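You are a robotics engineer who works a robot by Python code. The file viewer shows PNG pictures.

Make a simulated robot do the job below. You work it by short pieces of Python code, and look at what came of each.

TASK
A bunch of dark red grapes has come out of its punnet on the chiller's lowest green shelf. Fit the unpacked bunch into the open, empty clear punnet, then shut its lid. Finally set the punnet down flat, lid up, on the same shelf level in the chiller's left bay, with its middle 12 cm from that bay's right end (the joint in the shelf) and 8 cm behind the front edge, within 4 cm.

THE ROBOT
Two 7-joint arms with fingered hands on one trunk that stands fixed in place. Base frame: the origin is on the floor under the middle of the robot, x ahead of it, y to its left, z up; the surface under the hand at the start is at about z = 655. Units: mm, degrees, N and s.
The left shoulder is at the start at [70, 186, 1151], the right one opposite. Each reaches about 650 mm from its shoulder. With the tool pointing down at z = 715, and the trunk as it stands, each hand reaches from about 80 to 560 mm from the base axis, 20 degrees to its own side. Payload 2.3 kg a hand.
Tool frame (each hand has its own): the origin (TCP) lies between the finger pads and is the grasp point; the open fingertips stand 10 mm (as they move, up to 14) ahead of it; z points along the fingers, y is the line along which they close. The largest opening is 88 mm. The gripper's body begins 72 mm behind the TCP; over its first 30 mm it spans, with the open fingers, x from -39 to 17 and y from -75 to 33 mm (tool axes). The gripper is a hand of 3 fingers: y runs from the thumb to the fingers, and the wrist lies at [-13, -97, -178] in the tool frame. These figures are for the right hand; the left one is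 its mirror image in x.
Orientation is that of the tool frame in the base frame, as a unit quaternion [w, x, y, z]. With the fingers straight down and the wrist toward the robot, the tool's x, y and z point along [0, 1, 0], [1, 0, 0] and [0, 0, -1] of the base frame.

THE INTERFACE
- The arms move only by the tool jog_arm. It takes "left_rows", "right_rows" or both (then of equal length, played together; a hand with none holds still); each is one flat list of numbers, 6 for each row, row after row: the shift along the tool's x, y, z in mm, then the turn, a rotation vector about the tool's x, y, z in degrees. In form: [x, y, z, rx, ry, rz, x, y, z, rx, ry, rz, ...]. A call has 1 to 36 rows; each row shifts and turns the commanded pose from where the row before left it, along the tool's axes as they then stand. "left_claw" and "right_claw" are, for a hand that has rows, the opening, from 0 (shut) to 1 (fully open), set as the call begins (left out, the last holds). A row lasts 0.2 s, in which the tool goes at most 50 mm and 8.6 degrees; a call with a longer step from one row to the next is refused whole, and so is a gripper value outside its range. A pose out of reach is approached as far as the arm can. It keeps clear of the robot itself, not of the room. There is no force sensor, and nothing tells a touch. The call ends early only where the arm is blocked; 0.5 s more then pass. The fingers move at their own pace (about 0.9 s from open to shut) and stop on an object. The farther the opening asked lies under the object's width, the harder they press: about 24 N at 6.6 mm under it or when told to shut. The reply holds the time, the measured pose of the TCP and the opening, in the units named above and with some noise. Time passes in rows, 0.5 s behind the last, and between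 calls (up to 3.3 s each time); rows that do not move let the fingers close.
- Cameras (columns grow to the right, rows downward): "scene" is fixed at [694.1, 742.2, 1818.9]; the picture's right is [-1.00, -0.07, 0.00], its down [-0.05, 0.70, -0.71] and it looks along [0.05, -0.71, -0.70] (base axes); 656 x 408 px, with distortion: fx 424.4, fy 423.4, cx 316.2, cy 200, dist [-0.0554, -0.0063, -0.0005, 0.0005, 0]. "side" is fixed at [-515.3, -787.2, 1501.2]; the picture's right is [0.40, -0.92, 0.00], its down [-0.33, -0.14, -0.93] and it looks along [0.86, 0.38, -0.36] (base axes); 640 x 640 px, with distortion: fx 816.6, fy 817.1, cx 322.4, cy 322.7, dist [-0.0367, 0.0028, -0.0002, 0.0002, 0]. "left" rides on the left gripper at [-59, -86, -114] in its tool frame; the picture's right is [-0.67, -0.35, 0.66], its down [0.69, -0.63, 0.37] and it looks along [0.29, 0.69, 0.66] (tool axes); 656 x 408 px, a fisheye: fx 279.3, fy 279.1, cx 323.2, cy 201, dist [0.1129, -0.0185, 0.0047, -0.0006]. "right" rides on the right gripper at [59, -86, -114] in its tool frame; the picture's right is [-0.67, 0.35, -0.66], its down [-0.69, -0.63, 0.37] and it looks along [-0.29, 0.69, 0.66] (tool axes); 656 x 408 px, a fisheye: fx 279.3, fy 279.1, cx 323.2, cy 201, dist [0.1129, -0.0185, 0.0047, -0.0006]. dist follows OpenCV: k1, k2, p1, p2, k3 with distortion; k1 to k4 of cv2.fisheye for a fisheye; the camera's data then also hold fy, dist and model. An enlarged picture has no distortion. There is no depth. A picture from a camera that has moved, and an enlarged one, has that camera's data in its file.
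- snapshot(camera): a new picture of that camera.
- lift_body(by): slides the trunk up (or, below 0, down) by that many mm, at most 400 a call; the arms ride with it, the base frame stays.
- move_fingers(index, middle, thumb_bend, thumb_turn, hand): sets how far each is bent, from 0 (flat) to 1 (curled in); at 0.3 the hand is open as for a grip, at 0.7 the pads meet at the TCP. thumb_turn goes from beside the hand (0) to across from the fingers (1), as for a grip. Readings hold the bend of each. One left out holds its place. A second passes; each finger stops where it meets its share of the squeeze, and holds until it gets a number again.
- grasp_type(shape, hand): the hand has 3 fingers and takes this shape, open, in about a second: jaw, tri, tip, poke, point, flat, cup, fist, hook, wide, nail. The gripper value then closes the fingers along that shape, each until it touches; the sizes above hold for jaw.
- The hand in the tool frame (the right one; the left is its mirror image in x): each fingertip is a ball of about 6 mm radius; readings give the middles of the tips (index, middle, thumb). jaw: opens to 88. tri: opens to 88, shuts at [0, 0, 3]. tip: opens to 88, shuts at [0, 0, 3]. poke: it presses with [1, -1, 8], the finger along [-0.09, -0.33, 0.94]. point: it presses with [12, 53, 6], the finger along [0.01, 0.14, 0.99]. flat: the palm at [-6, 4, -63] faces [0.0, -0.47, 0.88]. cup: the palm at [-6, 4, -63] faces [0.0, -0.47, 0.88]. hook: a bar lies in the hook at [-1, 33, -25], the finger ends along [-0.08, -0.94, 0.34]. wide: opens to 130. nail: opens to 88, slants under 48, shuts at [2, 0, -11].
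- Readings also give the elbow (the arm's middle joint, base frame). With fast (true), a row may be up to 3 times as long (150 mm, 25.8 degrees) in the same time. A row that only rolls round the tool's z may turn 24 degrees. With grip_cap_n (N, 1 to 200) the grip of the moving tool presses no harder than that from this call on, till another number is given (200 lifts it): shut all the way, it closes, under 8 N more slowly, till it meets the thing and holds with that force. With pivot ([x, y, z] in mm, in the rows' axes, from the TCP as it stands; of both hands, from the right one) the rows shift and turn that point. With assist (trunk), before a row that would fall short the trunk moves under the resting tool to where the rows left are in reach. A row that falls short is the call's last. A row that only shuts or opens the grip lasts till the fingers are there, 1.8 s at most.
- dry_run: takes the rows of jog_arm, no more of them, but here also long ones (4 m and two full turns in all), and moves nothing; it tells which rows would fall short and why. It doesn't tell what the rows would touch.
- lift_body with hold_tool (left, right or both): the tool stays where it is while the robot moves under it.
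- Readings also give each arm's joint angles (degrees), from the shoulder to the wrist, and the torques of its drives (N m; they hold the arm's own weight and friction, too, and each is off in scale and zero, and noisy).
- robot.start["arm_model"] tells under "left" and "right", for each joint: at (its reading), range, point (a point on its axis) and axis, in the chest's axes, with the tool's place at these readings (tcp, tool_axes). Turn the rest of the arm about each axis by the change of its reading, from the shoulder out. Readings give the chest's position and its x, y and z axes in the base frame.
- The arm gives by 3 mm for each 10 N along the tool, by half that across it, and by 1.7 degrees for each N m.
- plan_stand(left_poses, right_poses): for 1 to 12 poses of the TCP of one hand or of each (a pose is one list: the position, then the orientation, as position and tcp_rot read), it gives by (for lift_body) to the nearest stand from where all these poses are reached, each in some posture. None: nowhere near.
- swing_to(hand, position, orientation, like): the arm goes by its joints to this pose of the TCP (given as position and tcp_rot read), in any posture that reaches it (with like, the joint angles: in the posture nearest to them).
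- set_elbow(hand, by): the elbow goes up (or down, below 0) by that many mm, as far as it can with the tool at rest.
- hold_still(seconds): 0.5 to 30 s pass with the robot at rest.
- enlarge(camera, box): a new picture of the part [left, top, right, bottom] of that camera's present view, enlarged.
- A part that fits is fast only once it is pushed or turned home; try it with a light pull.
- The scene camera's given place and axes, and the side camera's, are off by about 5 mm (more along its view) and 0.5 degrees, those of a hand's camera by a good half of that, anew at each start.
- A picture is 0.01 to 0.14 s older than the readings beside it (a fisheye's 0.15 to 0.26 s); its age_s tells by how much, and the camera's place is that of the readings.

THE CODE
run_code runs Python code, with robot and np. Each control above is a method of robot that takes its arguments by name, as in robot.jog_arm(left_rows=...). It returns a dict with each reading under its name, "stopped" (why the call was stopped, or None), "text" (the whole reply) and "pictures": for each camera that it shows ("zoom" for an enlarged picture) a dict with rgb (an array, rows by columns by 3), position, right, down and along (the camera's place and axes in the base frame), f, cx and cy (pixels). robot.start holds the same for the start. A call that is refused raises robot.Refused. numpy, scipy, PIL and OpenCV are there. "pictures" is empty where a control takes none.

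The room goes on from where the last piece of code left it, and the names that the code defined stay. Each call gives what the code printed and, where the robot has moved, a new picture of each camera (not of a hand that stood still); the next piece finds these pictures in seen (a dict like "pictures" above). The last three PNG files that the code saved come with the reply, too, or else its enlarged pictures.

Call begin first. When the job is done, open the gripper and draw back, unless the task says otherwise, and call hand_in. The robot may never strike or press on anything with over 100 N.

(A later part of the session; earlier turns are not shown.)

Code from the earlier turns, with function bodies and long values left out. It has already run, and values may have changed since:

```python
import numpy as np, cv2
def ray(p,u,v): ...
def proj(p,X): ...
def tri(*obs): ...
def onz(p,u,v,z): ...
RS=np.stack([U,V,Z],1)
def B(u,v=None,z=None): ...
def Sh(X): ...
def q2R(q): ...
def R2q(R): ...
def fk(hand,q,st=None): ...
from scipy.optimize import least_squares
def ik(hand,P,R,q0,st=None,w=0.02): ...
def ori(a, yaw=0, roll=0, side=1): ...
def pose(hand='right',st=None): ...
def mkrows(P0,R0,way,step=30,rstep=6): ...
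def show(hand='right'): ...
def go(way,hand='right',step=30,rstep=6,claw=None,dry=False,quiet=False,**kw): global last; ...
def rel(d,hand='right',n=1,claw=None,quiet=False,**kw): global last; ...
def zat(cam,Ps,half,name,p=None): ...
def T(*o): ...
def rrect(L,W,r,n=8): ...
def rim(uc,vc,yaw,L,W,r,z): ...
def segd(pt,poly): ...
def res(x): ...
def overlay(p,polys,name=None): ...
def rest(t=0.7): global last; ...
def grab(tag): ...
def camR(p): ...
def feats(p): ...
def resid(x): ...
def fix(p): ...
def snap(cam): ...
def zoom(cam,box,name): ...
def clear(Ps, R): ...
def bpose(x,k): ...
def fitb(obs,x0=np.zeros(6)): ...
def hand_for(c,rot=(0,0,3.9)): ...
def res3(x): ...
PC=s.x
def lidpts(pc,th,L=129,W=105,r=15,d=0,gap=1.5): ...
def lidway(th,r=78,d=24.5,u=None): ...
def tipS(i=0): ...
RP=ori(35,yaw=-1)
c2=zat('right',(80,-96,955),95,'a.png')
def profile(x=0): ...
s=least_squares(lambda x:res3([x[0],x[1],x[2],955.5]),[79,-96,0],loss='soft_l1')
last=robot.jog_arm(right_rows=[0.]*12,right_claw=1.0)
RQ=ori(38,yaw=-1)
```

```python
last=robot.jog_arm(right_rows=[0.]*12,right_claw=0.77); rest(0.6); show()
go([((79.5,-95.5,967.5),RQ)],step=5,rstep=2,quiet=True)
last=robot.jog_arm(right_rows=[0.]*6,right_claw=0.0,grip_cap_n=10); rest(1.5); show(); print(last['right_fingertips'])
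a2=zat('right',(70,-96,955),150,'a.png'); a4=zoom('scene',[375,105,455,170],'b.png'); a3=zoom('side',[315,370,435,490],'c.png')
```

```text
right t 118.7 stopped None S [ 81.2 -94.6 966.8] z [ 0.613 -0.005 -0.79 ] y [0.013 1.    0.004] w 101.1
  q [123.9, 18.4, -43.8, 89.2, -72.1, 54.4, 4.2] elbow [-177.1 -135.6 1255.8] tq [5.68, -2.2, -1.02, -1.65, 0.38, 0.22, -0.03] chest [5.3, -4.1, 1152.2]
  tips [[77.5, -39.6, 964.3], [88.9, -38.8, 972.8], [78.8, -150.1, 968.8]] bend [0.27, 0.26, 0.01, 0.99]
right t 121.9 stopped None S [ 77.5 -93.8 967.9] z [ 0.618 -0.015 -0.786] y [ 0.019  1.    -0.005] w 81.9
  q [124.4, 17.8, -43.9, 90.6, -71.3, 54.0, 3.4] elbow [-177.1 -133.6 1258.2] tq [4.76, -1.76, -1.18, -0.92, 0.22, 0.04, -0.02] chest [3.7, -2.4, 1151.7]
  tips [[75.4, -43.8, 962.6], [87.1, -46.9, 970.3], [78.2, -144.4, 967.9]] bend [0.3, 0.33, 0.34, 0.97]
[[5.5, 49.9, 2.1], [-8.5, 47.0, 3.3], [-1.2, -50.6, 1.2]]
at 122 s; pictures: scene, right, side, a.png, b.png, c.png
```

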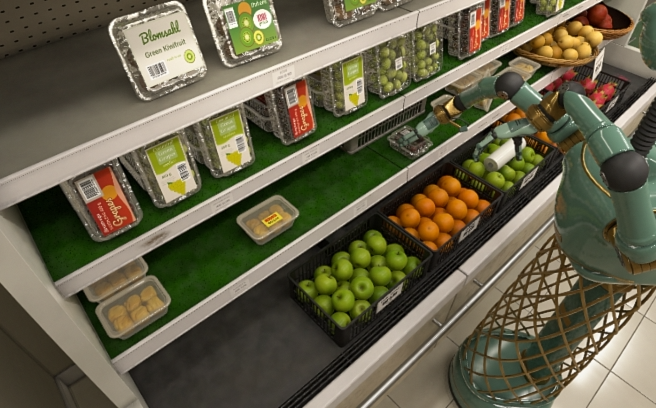

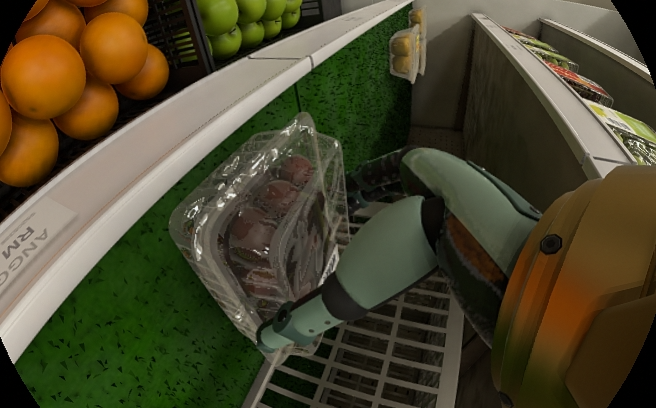

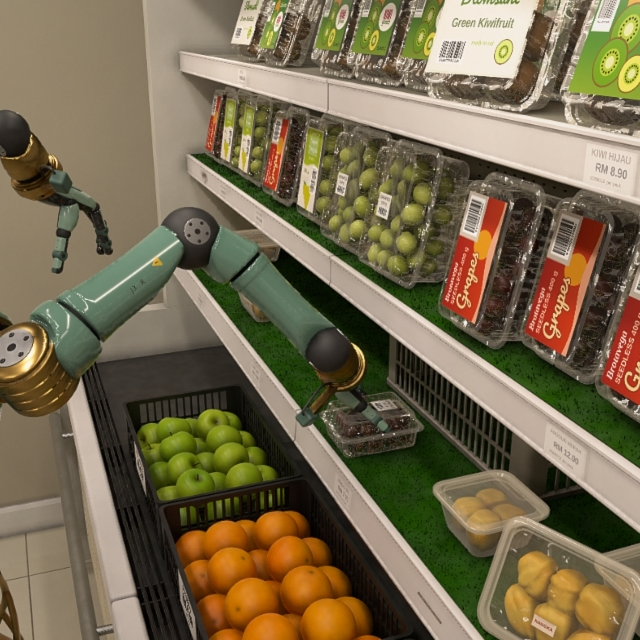

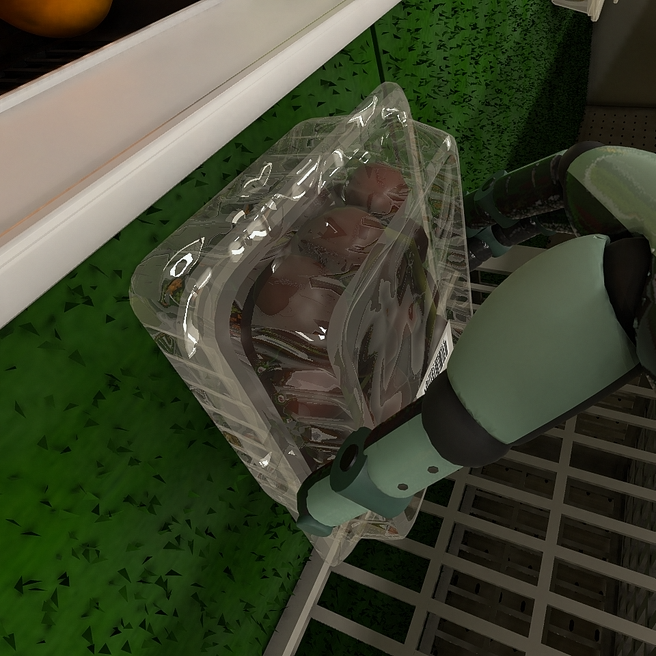

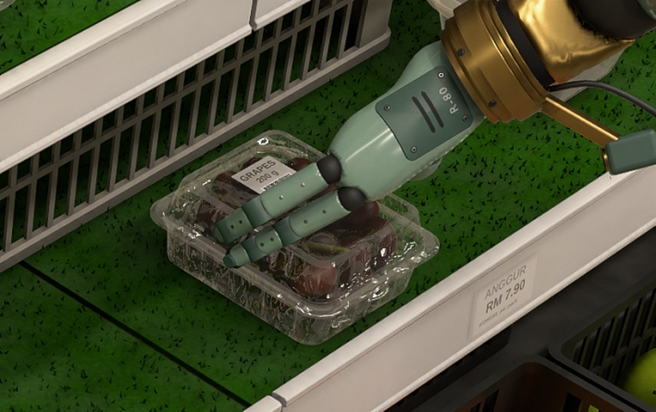

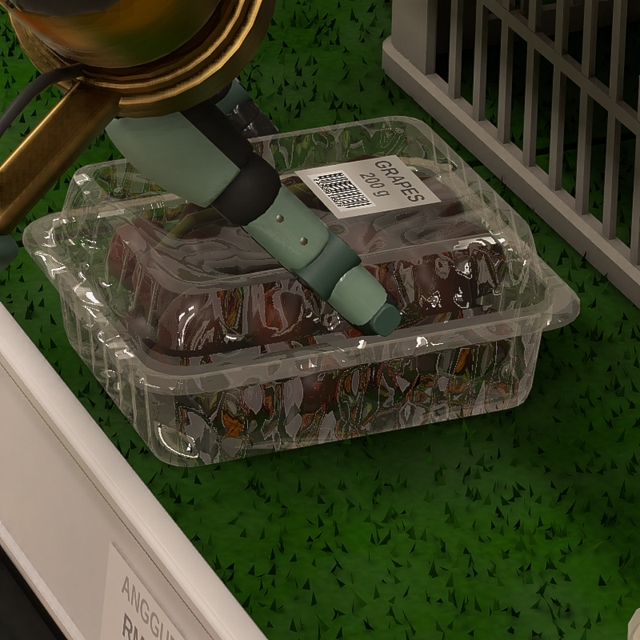

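```python
rel((0,0,10),n=5,quiet=True); rest(1.5); show(); print(last['right_fingertips'])
a2=zat('right',(70,-96,965),150,'a.png'); a4=zoom('scene',[375,105,455,170],'b.png'); a3=zoom('side',[315,370,435,490],'c.png')
P,R=pose(); go([((80,121,978),R)],step=10,dry=True)
```

```text
right t 124.8 stopped None S [ 79.1 -95.4 978.7] z [ 0.618 -0.012 -0.786] y [0.021 1.    0.001] w 75.7
  q [126.5, 16.8, -45.1, 91.5, -72.7, 54.3, 4.9] elbow [-184.5 -137.7 1266.2] tq [5.24, -2.1, -1.1, -1.34, 0.18, 0.18, -0.04] chest [4.6, -3.6, 1152.1]
  tips [[77.8, -49.4, 973.5], [89.2, -55.6, 981.8], [79.6, -141.2, 977.3]] bend [0.34, 0.39, 0.34, 0.98]
[[5.1, 45.9, 2.7], [-9.1, 40.0, 3.3], [-0.3, -45.8, 2.0]]
every row is in reach
right fingertips at the last pose, as now bent (base frame): [[647.0, -239.0, 970.0], [650.0, -251.0, 979.0], [583.0, -306.0, 975.0]]
at 125 s; pictures: scene, right, side, a.png, b.png, c.png
```

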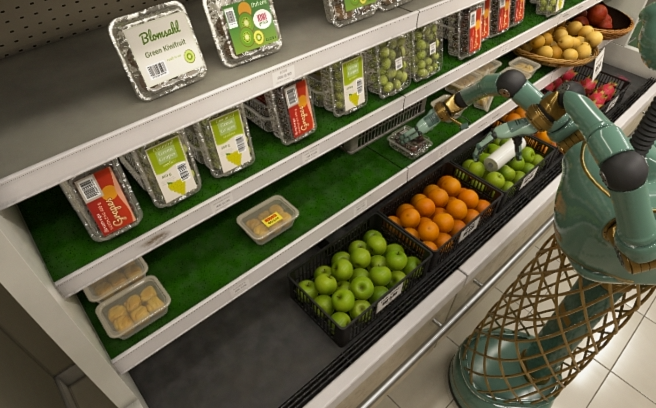

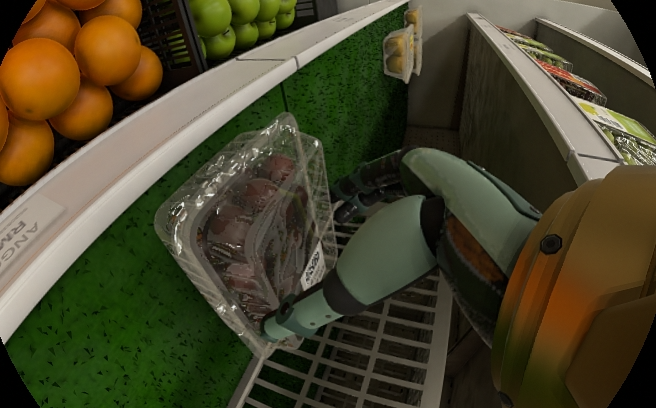

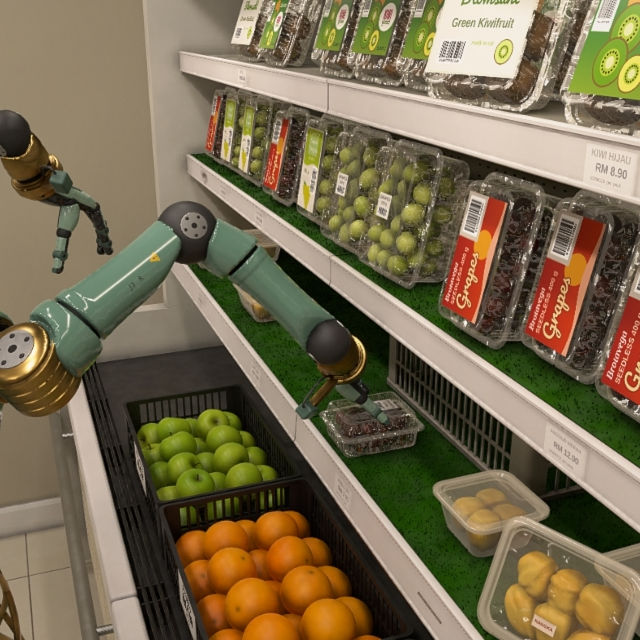

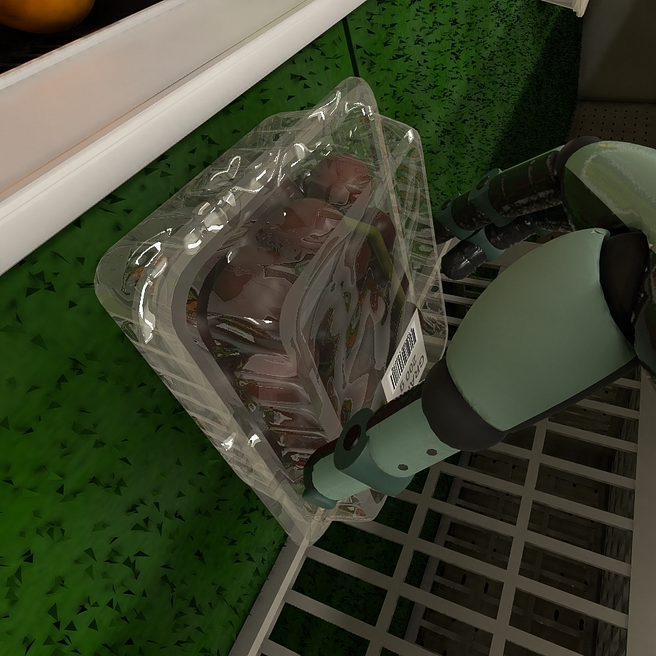

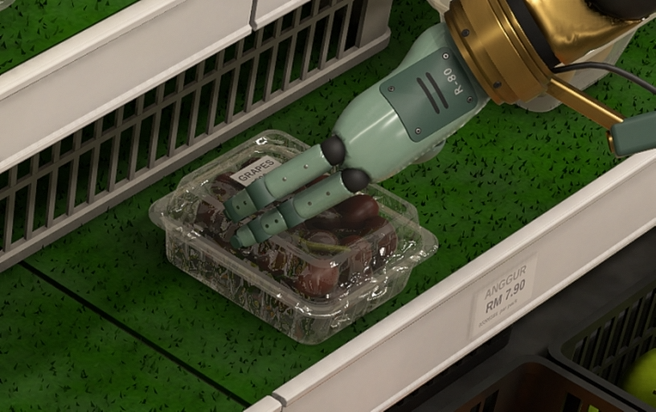

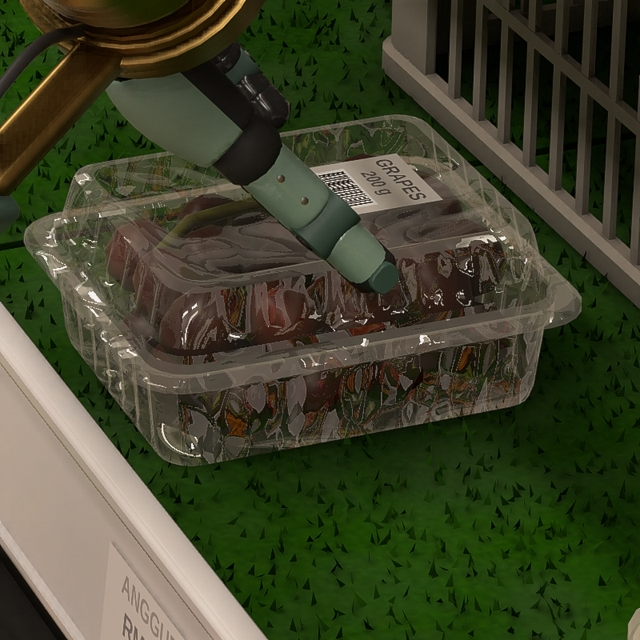

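```python
last=robot.jog_arm(right_rows=[0.]*18,right_claw=1.0); rest(0.6)
c3=zat('right',(70,-96,955),130,'a.png')
RF=ori(28,yaw=-1.5,roll=2.5)
tips=np.array([[5.2,58.5,-2.5],[-9.2,58.5,-1.5],[0.3,-58.5,-3]])
PF=np.array([81.5,-96.5,949.]); print((PF+tips@(RS.T@RF).T).round(1),clear(PF,RF),clear(PF+[0,0,9],RF))
go([(PF+[-6,0,12],RF)],step=5,rstep=2,quiet=True); rest(0.5)
go([(PF,RF)],step=3,quiet=True); rest(0.6); show()
a3=zoom('side',[290,310,450,470],'c.png')
```

```text
[[  78.5  -37.8  946.5]
 [  91.6  -38.2  952.4]
 [  77.1 -154.7  953.8]] {'hand_up': np.float64(12.0), 'wrist_up': np.float64(12.0), 'cam': [-27.9, -174.6, 1025.2]} {'hand_up': np.float64(7.0), 'wrist_up': np.float64(10.0), 'cam': [-27.9, -174.6, 1034.2]}
right t 131.0 stopped None S [ 79.3 -96.7 949.5] z [ 0.466 -0.052 -0.883] y [ 0.045  0.998 -0.035] w 128.6
  q [118.4, 19.2, -44.9, 78.5, -83.7, 54.8, 24.9] elbow [-166.5 -131.8 1238.4] tq [5.66, -2.15, -0.72, -1.43, 0.48, 0.21, -0.07] chest [4.1, -4.0, 1151.2]
  tips [[72.8, -26.0, 954.6], [86.4, -24.6, 961.6], [70.6, -167.4, 962.6]] bend [0.13, 0.15, 0.0, 1.0]
at 131 s; pictures: scene, right, side, a.png, c.png
```

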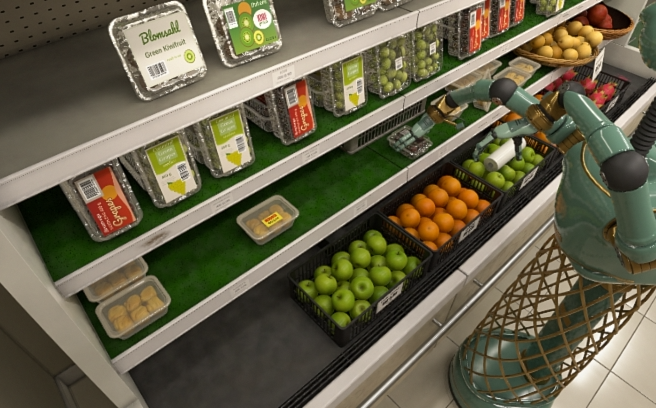

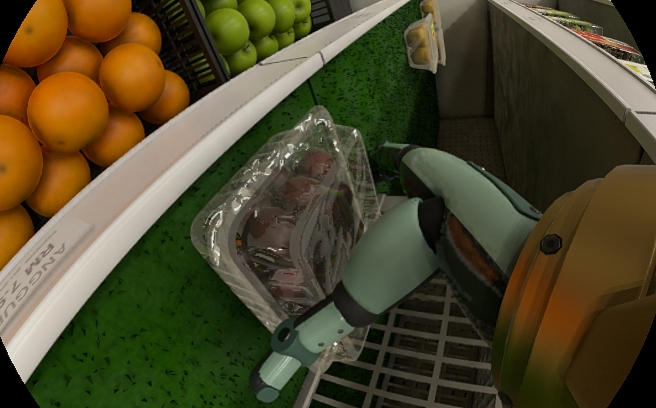

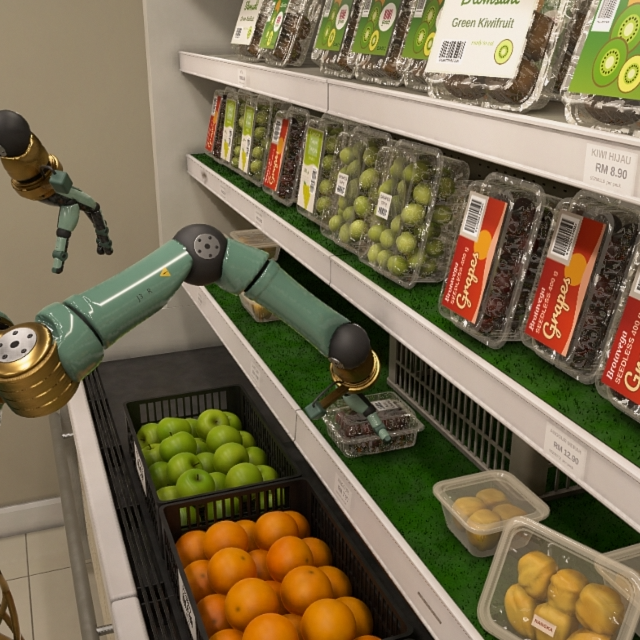

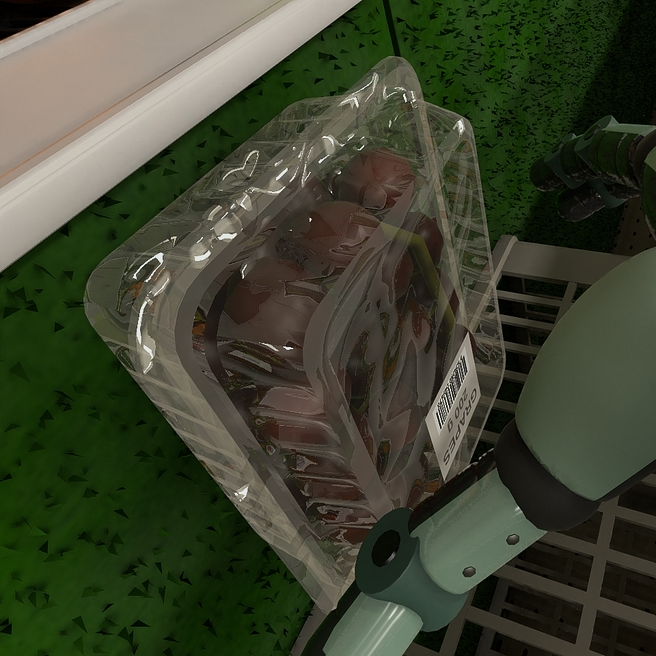

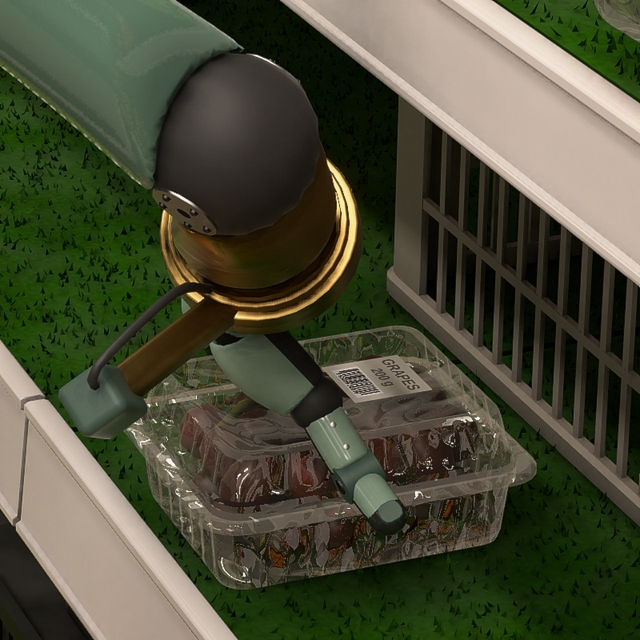

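```python
rel((2.5,0,0),n=1,quiet=True); rest(0.5); show()
last=robot.jog_arm(right_rows=[0.]*6,right_claw=0.0,grip_cap_n=10); rest(1.5); show(); print(last['right_fingertips'])
a2=zat('right',(70,-96,955),150,'a.png'); a4=zoom('scene',[375,105,455,170],'b.png'); a3=zoom('side',[315,370,435,490],'c.png')
```

```text
right t 132.1 stopped None S [ 83.4 -96.5 948. ] z [ 0.466 -0.052 -0.883] y [ 0.045  0.998 -0.035] w 128.6
  q [117.8, 19.6, -44.9, 77.1, -84.0, 54.8, 25.7] elbow [-166.5 -131.7 1231.4] tq [5.99, -2.51, -0.86, -1.66, 0.37, 0.3, 0.0] chest [4.0, -4.0, 1151.2]
  tips [[76.8, -25.8, 953.1], [90.5, -24.4, 960.1], [73.1, -166.5, 961.5]] bend [0.13, 0.15, 0.0, 1.0]
right t 134.9 stopped None S [ 83.7 -95.5 949.6] z [ 0.467 -0.049 -0.883] y [ 0.047  0.998 -0.03 ] w 114.4
  q [117.8, 19.9, -44.9, 76.9, -84.0, 55.1, 25.8] elbow [-164.5 -134.  1235.6] tq [4.64, -1.18, -1.78, -1.27, 0.08, -0.28, -0.1] chest [5.0, -1.1, 1151.9]
  tips [[81.1, -37.3, 949.0], [94.4, -39.8, 952.6], [74.6, -164.0, 961.2]] bend [0.25, 0.26, 0.0, 1.0]
[[4.1, 58.0, -3.5], [-9.4, 56.1, -0.3], [0.7, -69.1, -11.2]]
at 135 s; pictures: scene, right, side, a.png, b.png, c.png
```

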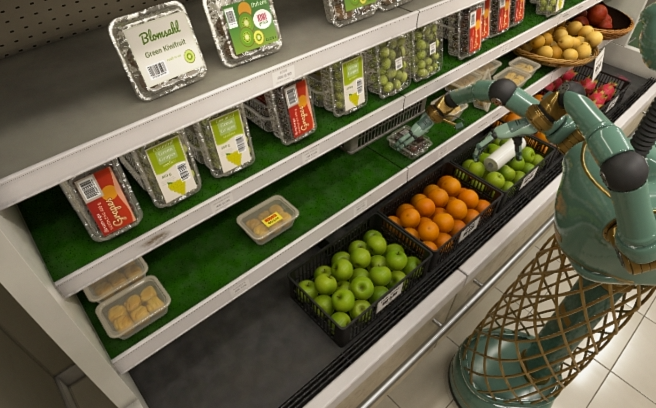

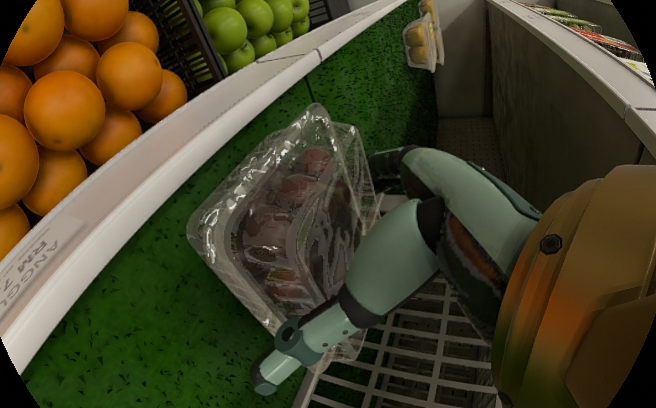

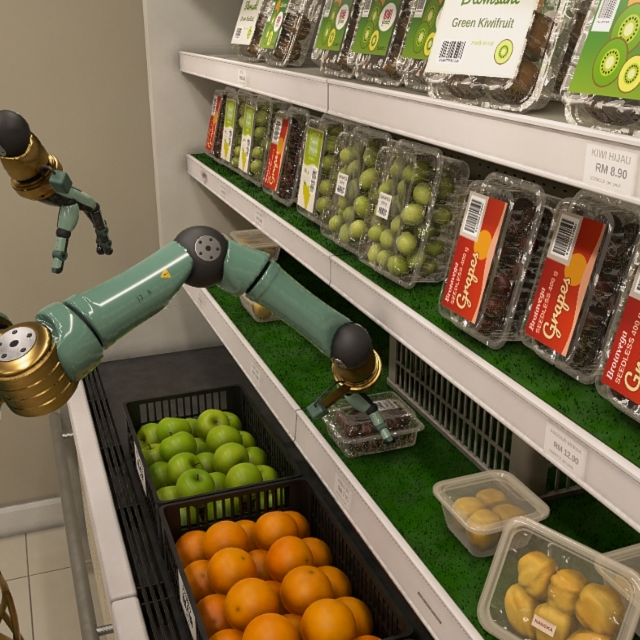

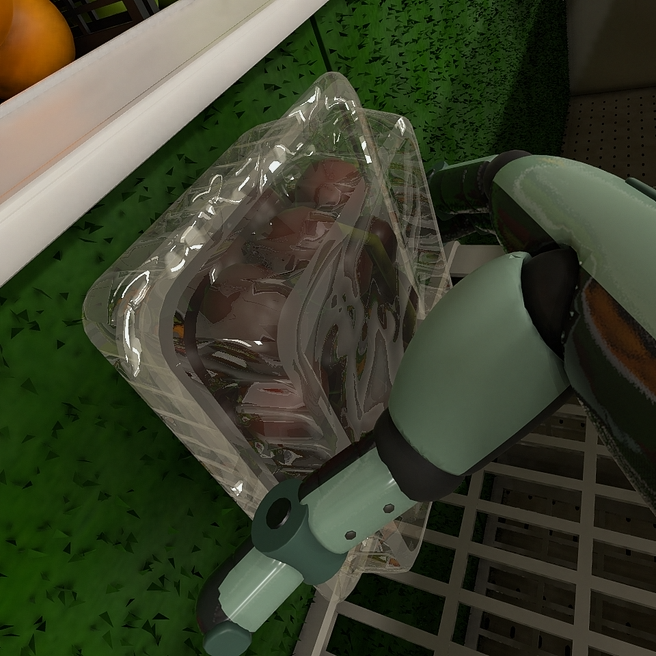

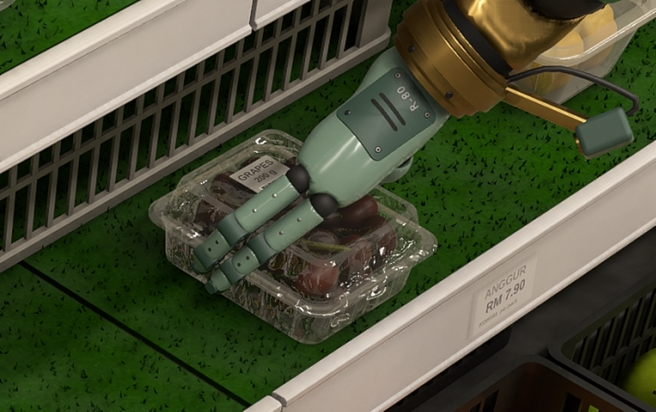

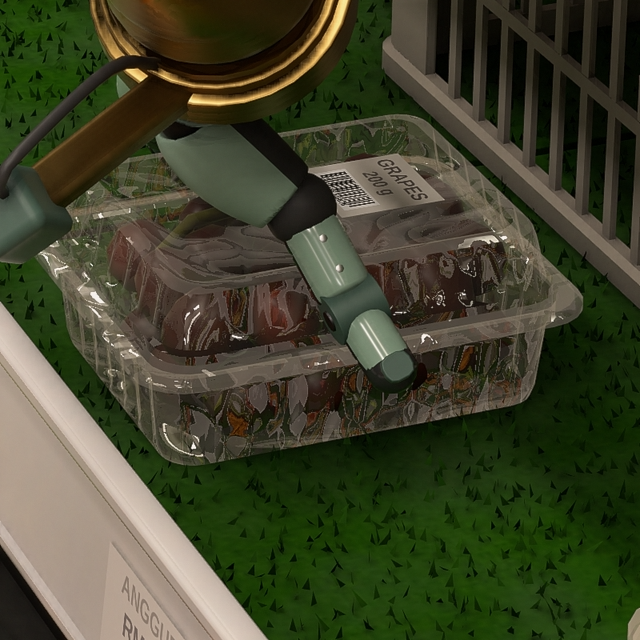

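```python
last=robot.jog_arm(right_rows=[0.]*18,right_claw=1.0); rest(0.5)
RD=ori(28,yaw=-0.5,roll=-10)
tips=np.array([[5.2,55,-1],[-9.2,55,0],[0.3,-55,-1.5]])
PD=np.array([84,-100.5,957.5]); print((PD+tips@(RS.T@RD).T).round(1),clear(PD,RD),clear(PD+[0,0,9],RD))
RD=ori(28,yaw=4.2,roll=-10); PD=np.array([80,-100.5,957.5]); print((PD+tips@(RS.T@RD).T).round(1),clear(PD,RD),clear(PD+[0,0,9],RD))
go([(np.array([82,-98,957.]),ori(28,yaw=0,roll=-2)),(PD,RD)],step=3,rstep=2,quiet=True); rest(0.6)
go([(PD,RD)],step=3,rstep=2,quiet=True); rest(0.5); show()
last=robot.jog_arm(right_rows=[0.]*6,right_claw=0.0,grip_cap_n=14); rest(1.5); show(); print(last['right_fingertips'])
a2=zat('right',(70,-96,955),150,'a.png'); a4=zoom('scene',[375,105,455,170],'b.png'); a3=zoom('side',[315,370,435,490],'c.png')
```

```text
[[  74.9  -46.4  964.4]
 [  88.1  -46.4  970.3]
 [  87.1 -155.   950.2]] {'hand_up': np.float64(13.0), 'wrist_up': np.float64(5.0), 'cam': [-14.7, -204.1, 1015.7]} {'hand_up': np.float64(5.0), 'wrist_up': np.float64(-0.0), 'cam': [-14.7, -204.1, 1024.7]}
[[  66.5  -47.4  964.4]
 [  79.7  -46.2  970.3]
 [  87.5 -154.5  950.2]] {'hand_up': np.float64(11.0), 'wrist_up': np.float64(0.0), 'cam': [-9.9, -211.9, 1015.7]} {'hand_up': np.float64(3.0), 'wrist_up': np.float64(-6.0), 'cam': [-9.9, -211.9, 1024.7]}
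right t 140.6 stopped None S [ 79.6 -99.6 957.9] z [ 0.457  0.208 -0.865] y [-0.158  0.976  0.151] w 130.1
  q [116.4, 31.5, -42.7, 67.6, -88.6, 70.5, 20.1] elbow [-150.1 -173.6 1217.6] tq [5.24, -2.41, -0.93, -1.56, 0.41, 0.25, -0.03] chest [5.3, -4.6, 1150.8]
  tips [[58.1, -34.0, 977.1], [71.5, -32.5, 982.7], [84.8, -172.0, 958.8]] bend [0.14, 0.15, 0.0, 1.0]
right t 144.6 stopped None S [  80.5 -101.7  957.6] z [ 0.452  0.214 -0.866] y [-0.159  0.975  0.158] w 102.4
  q [115.9, 32.0, -42.5, 66.6, -88.6, 70.9, 20.6] elbow [-150.9 -178.  1216.5] tq [5.2, -2.61, -1.06, -1.29, 0.29, -0.06, -0.11] chest [3.4, -4.4, 1151.0]
  tips [[65.7, -47.1, 968.1], [79.9, -48.4, 970.0], [88.6, -151.7, 950.1]] bend [0.26, 0.28, 0.38, 0.98]
[[4.4, 57.2, -4.1], [-8.9, 54.0, 0.4], [-0.2, -51.2, -0.5]]
at 145 s; pictures: scene, right, side, a.png, b.png, c.png
```

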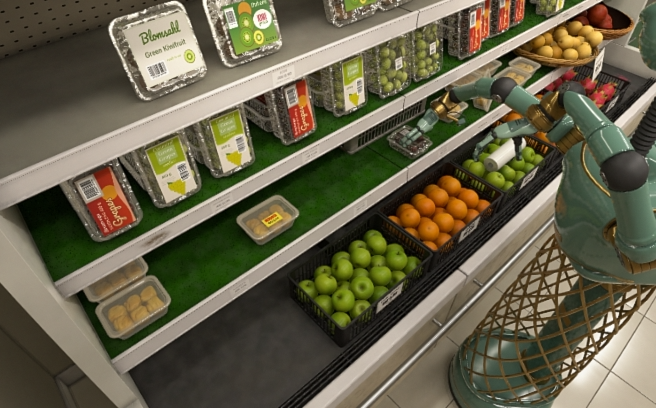

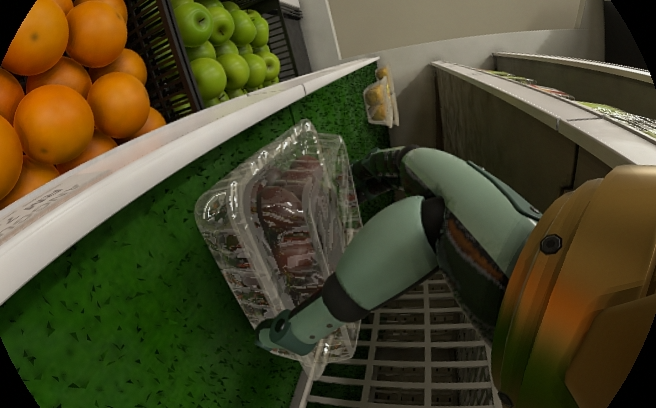

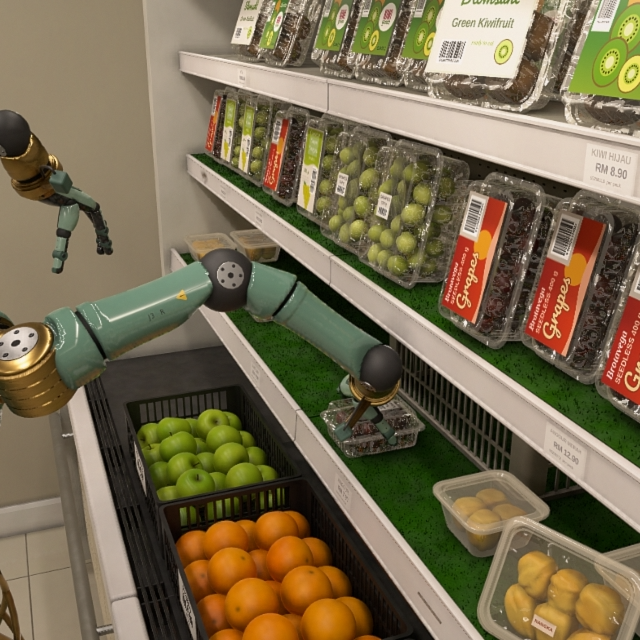

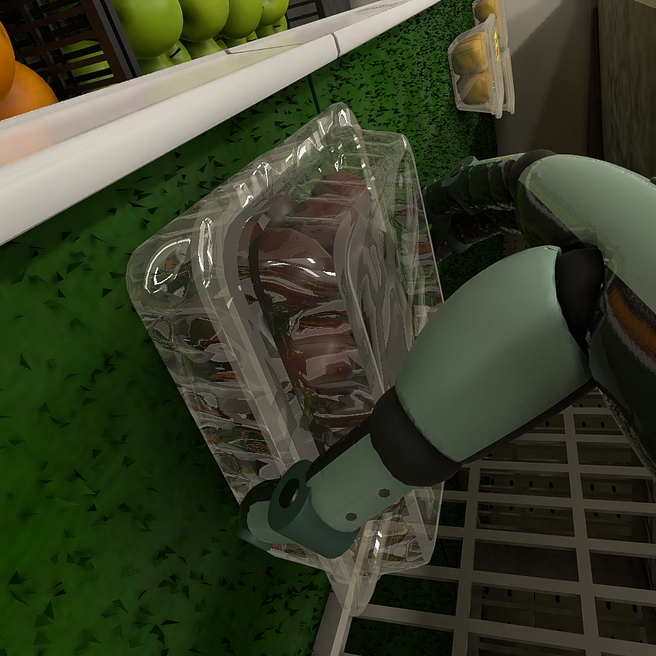

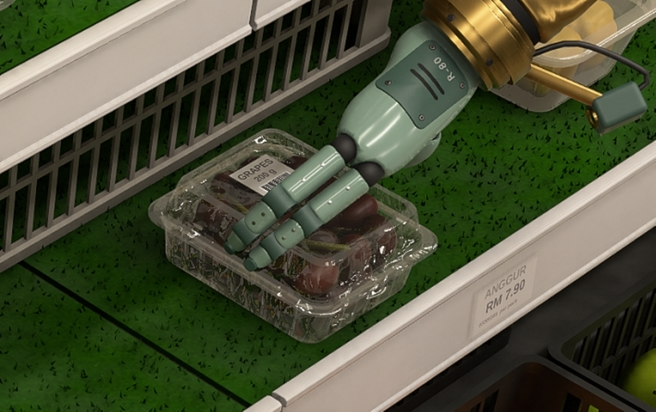

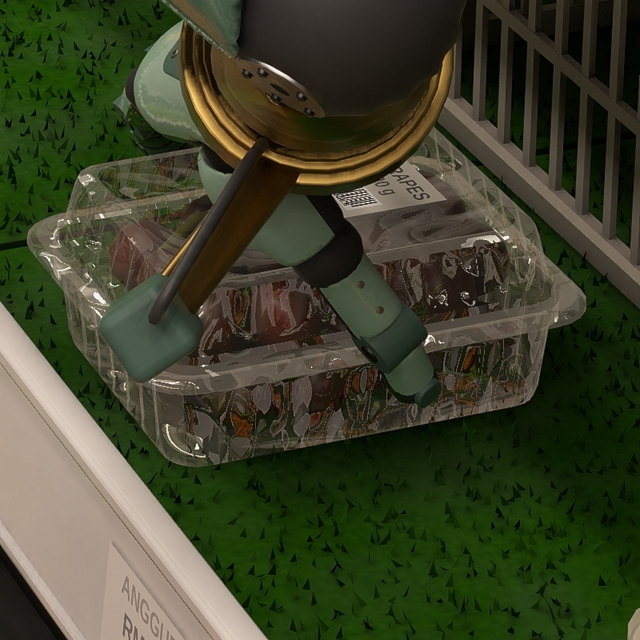

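```python
RD=ori(30,yaw=-5.5,roll=-10); PD=np.array([80.5,-101,957.5])
print((PD+tips@(RS.T@RD).T).round(1),clear(PD,RD),clear(PD+[0,0,9],RD))
last=robot.jog_arm(right_rows=[0.]*18,right_claw=1.0); rest(0.5)
go([(PD,RD)],step=3,rstep=2,quiet=True); rest(0.6)
go([(PD,RD)],step=3,rstep=2,quiet=True); rest(0.5); show()
last=robot.jog_arm(right_rows=[0.]*6,right_claw=0.0,grip_cap_n=14); rest(1.5); show(); print(last['right_fingertips'])
a2=zat('right',(70,-96,955),150,'a.png'); a4=zoom('scene',[375,105,455,170],'b.png'); a3=zoom('side',[315,370,435,490],'c.png')
```

```text
[[  75.9  -46.3  964. ]
 [  88.9  -47.4  970.4]
 [  79.  -155.5  950.4]] {'hand_up': np.float64(23.0), 'wrist_up': np.float64(22.0), 'cam': [-28.8, -195.4, 1012.3]} {'hand_up': np.float64(16.0), 'wrist_up': np.float64(18.0), 'cam': [-28.8, -195.4, 1021.3]}
right t 149.7 stopped None S [ 80.5 -99.5 958.1] z [ 0.507  0.13  -0.852] y [0.007 0.988 0.154] w 129.3
  q [121.2, 27.4, -42.2, 80.2, -79.8, 61.9, 14.8] elbow [-157.  -165.4 1237.3] tq [5.41, -2.35, -0.89, -1.74, 0.4, 0.27, -0.01] chest [4.9, -4.2, 1152.2]
  tips [[70.5, -31.2, 977.2], [83.2, -31.2, 982.3], [72.7, -171.5, 957.6]] bend [0.13, 0.15, 0.0, 1.0]
right t 153.5 stopped None S [ 79.2 -99.4 960.6] z [ 0.506  0.132 -0.852] y [0.005 0.988 0.156] w 95.8
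  q [121.0, 27.5, -42.1, 79.6, -80.0, 62.0, 15.2] elbow [-160.4 -163.1 1235.7] tq [3.9, -2.09, -0.74, -0.9, 0.1, -0.1, -0.03] chest [3.4, -3.3, 1151.9]
  tips [[74.3, -45.2, 967.7], [88.6, -48.6, 972.0], [77.5, -152.7, 953.3]] bend [0.28, 0.28, 0.38, 0.97]
[[5.1, 54.6, -1.4], [-9.6, 52.0, 1.8], [0.7, -53.8, -1.7]]
at 154 s; pictures: scene, right, side, a.png, b.png, c.png
```

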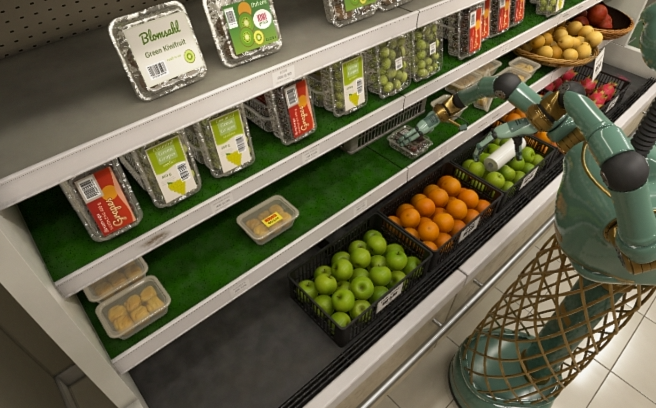

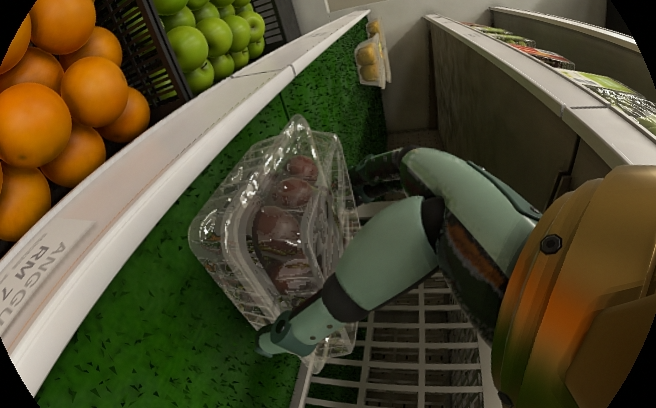

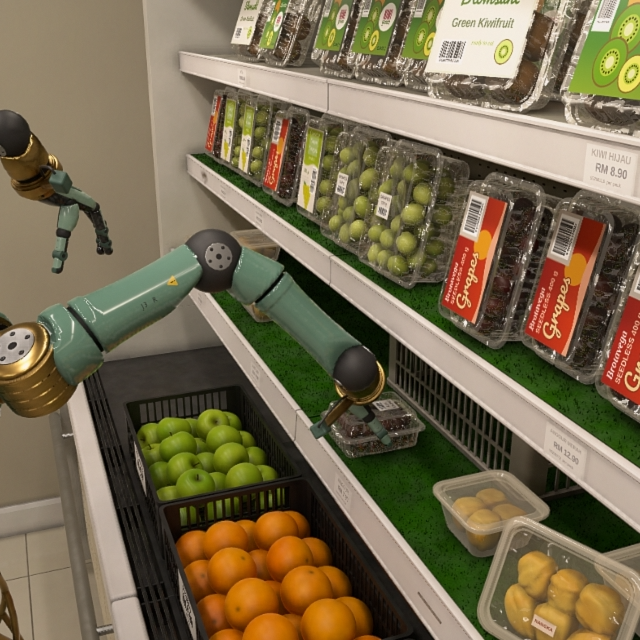

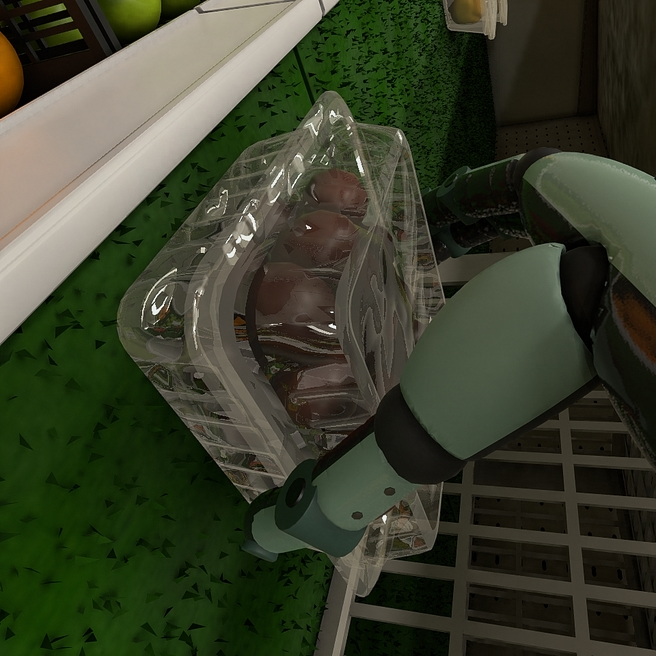

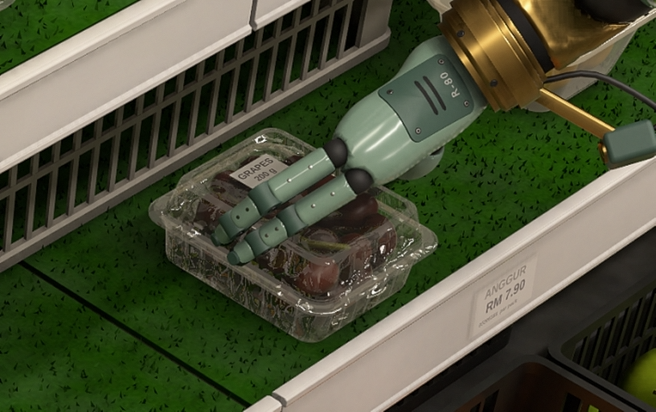

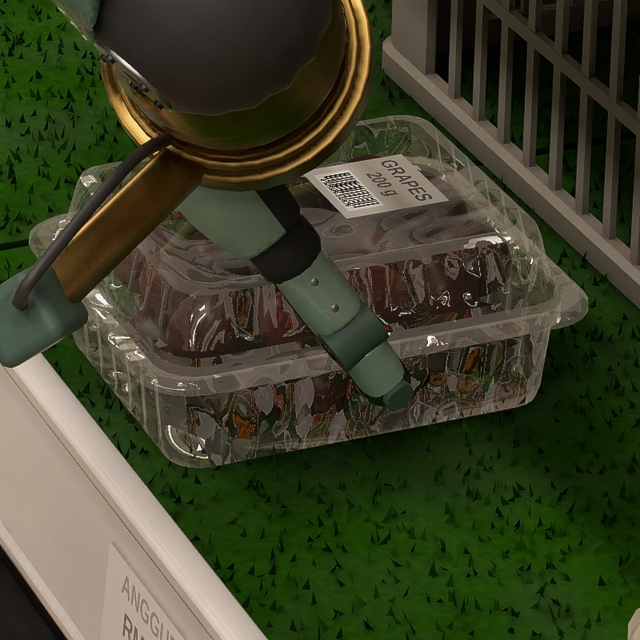

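```python
rel((0,0,8),n=4,quiet=True); rest(1.5); show(); print(last['right_fingertips'])
a2=zat('right',(70,-96,963),150,'a.png'); a4=zoom('scene',[375,105,455,170],'b.png'); a3=zoom('side',[315,370,435,490],'c.png')
```

```text
right t 156.3 stopped None S [ 79.2 -99.  965.3] z [ 0.507  0.13  -0.852] y [0.007 0.988 0.154] w 95.9
  q [122.9, 26.4, -43.2, 81.5, -80.4, 62.1, 15.4] elbow [-161.2 -159.4 1241.9] tq [6.2, -2.72, -0.92, -2.23, 0.62, 0.45, -0.03] chest [5.3, -3.7, 1151.0]
  tips [[75.6, -45.9, 970.3], [88.9, -47.8, 974.8], [77.3, -152.1, 957.6]] bend [0.29, 0.29, 0.38, 0.97]
[[5.0, 53.2, 0.8], [-8.8, 52.1, 3.4], [1.0, -53.7, -1.3]]
at 156 s; pictures: scene, right, side, a.png, b.png, c.png
```

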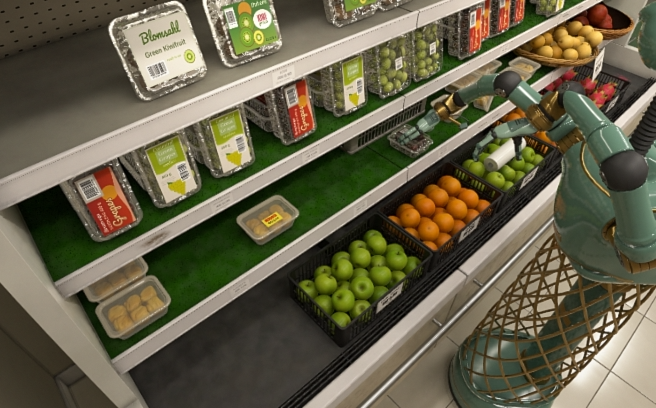

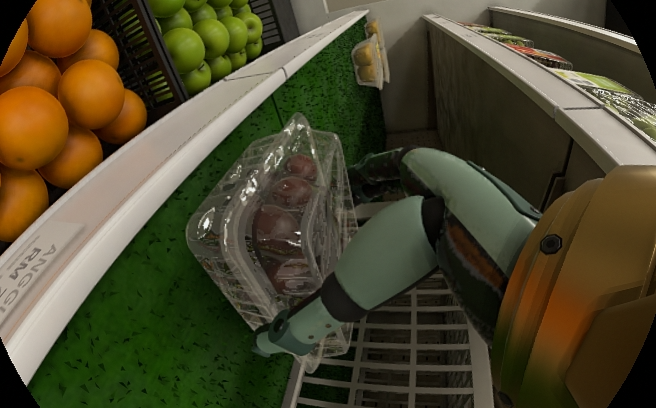

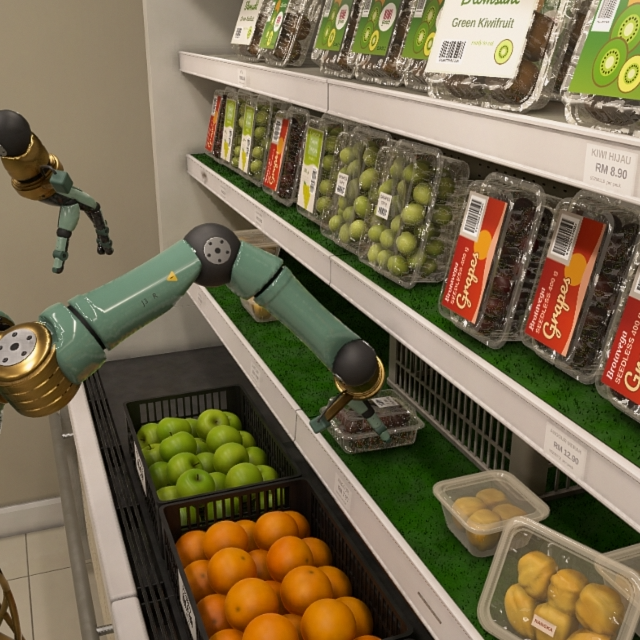

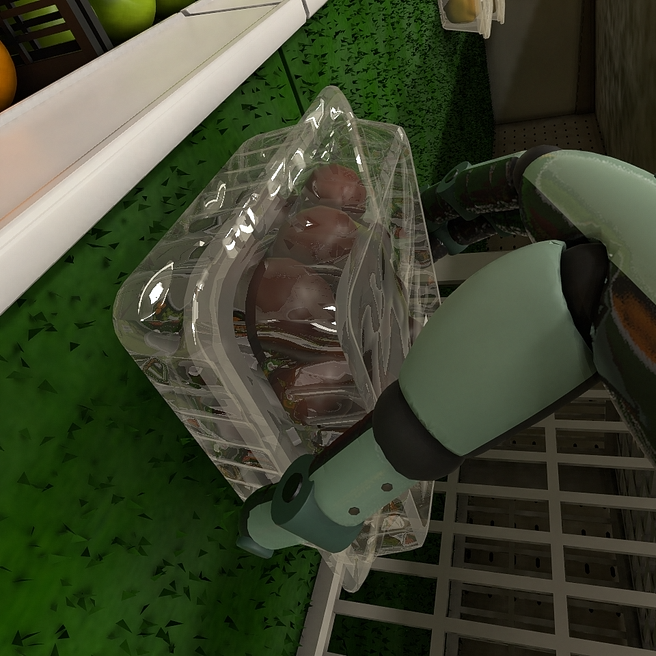

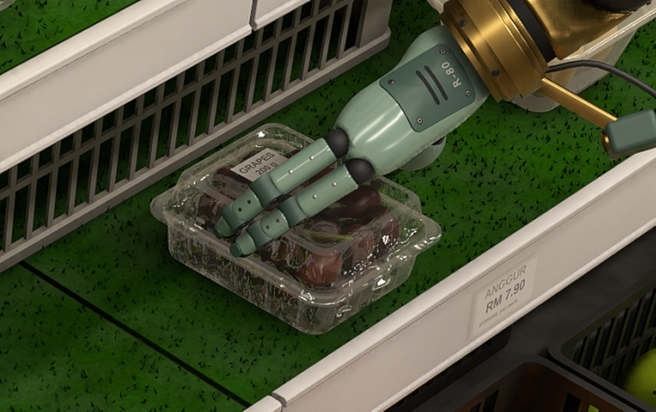

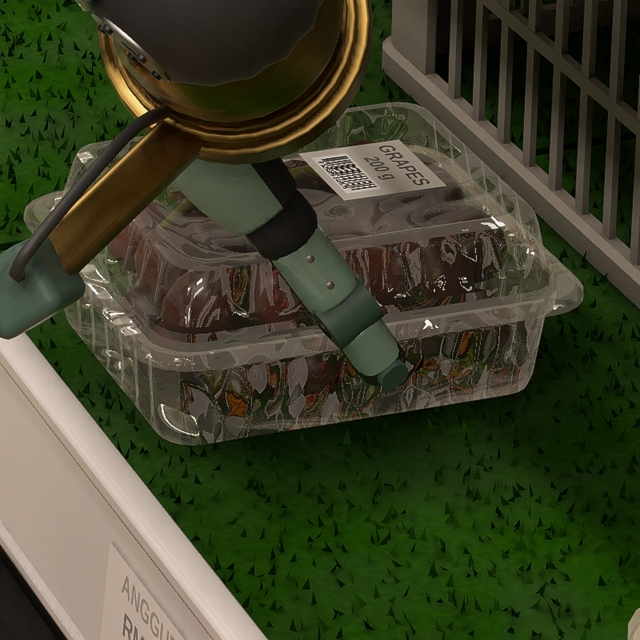

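```python
P,R=pose(); print(clear(Sh(P)+[0,0,5],R)); go([(Sh(P)+[0,0,5],R),(Sh(P)+[1,219,5],R)],step=8,dry=True)
rel((0,0,5),n=2,quiet=True)
rel((0.5,110,0),n=16,quiet=True); rest(0.6); show(); print(last['right_fingertips'])
a2=zat('right',(70,14,968),150,'a.png'); a4=zat('scene',(80,14,960),45,'b.png')
```

```text
{'hand_up': np.float64(15.0), 'wrist_up': np.float64(18.0), 'cam': [-30.0, -193.8, 1024.7]}
every row is in reach
right fingertips at the last pose, as now bent (base frame): [[650.0, -235.0, 975.0], [659.0, -246.0, 979.0], [577.0, -312.0, 962.0]]
right t 161.7 stopped None S [ 79.9  11.2 969.3] z [ 0.505  0.131 -0.853] y [0.007 0.988 0.155] w 95.5
  q [118.3, 13.0, -34.2, 75.9, -74.2, 50.2, 25.1] elbow [-179.1 -107.3 1239. ] tq [7.76, -1.74, -1.08, -2.59, 0.62, 0.33, -0.04] chest [6.3, -2.6, 1151.5]
  tips [[76.3, 64.3, 974.4], [89.1, 60.9, 978.8], [79.0, -42.7, 961.4]] bend [0.29, 0.29, 0.2, 0.97]
[[5.0, 53.2, 0.8], [-8.5, 50.7, 3.0], [0.2, -54.4, -0.8]]
at 162 s; pictures: scene, right, side, a.png, b.png
```

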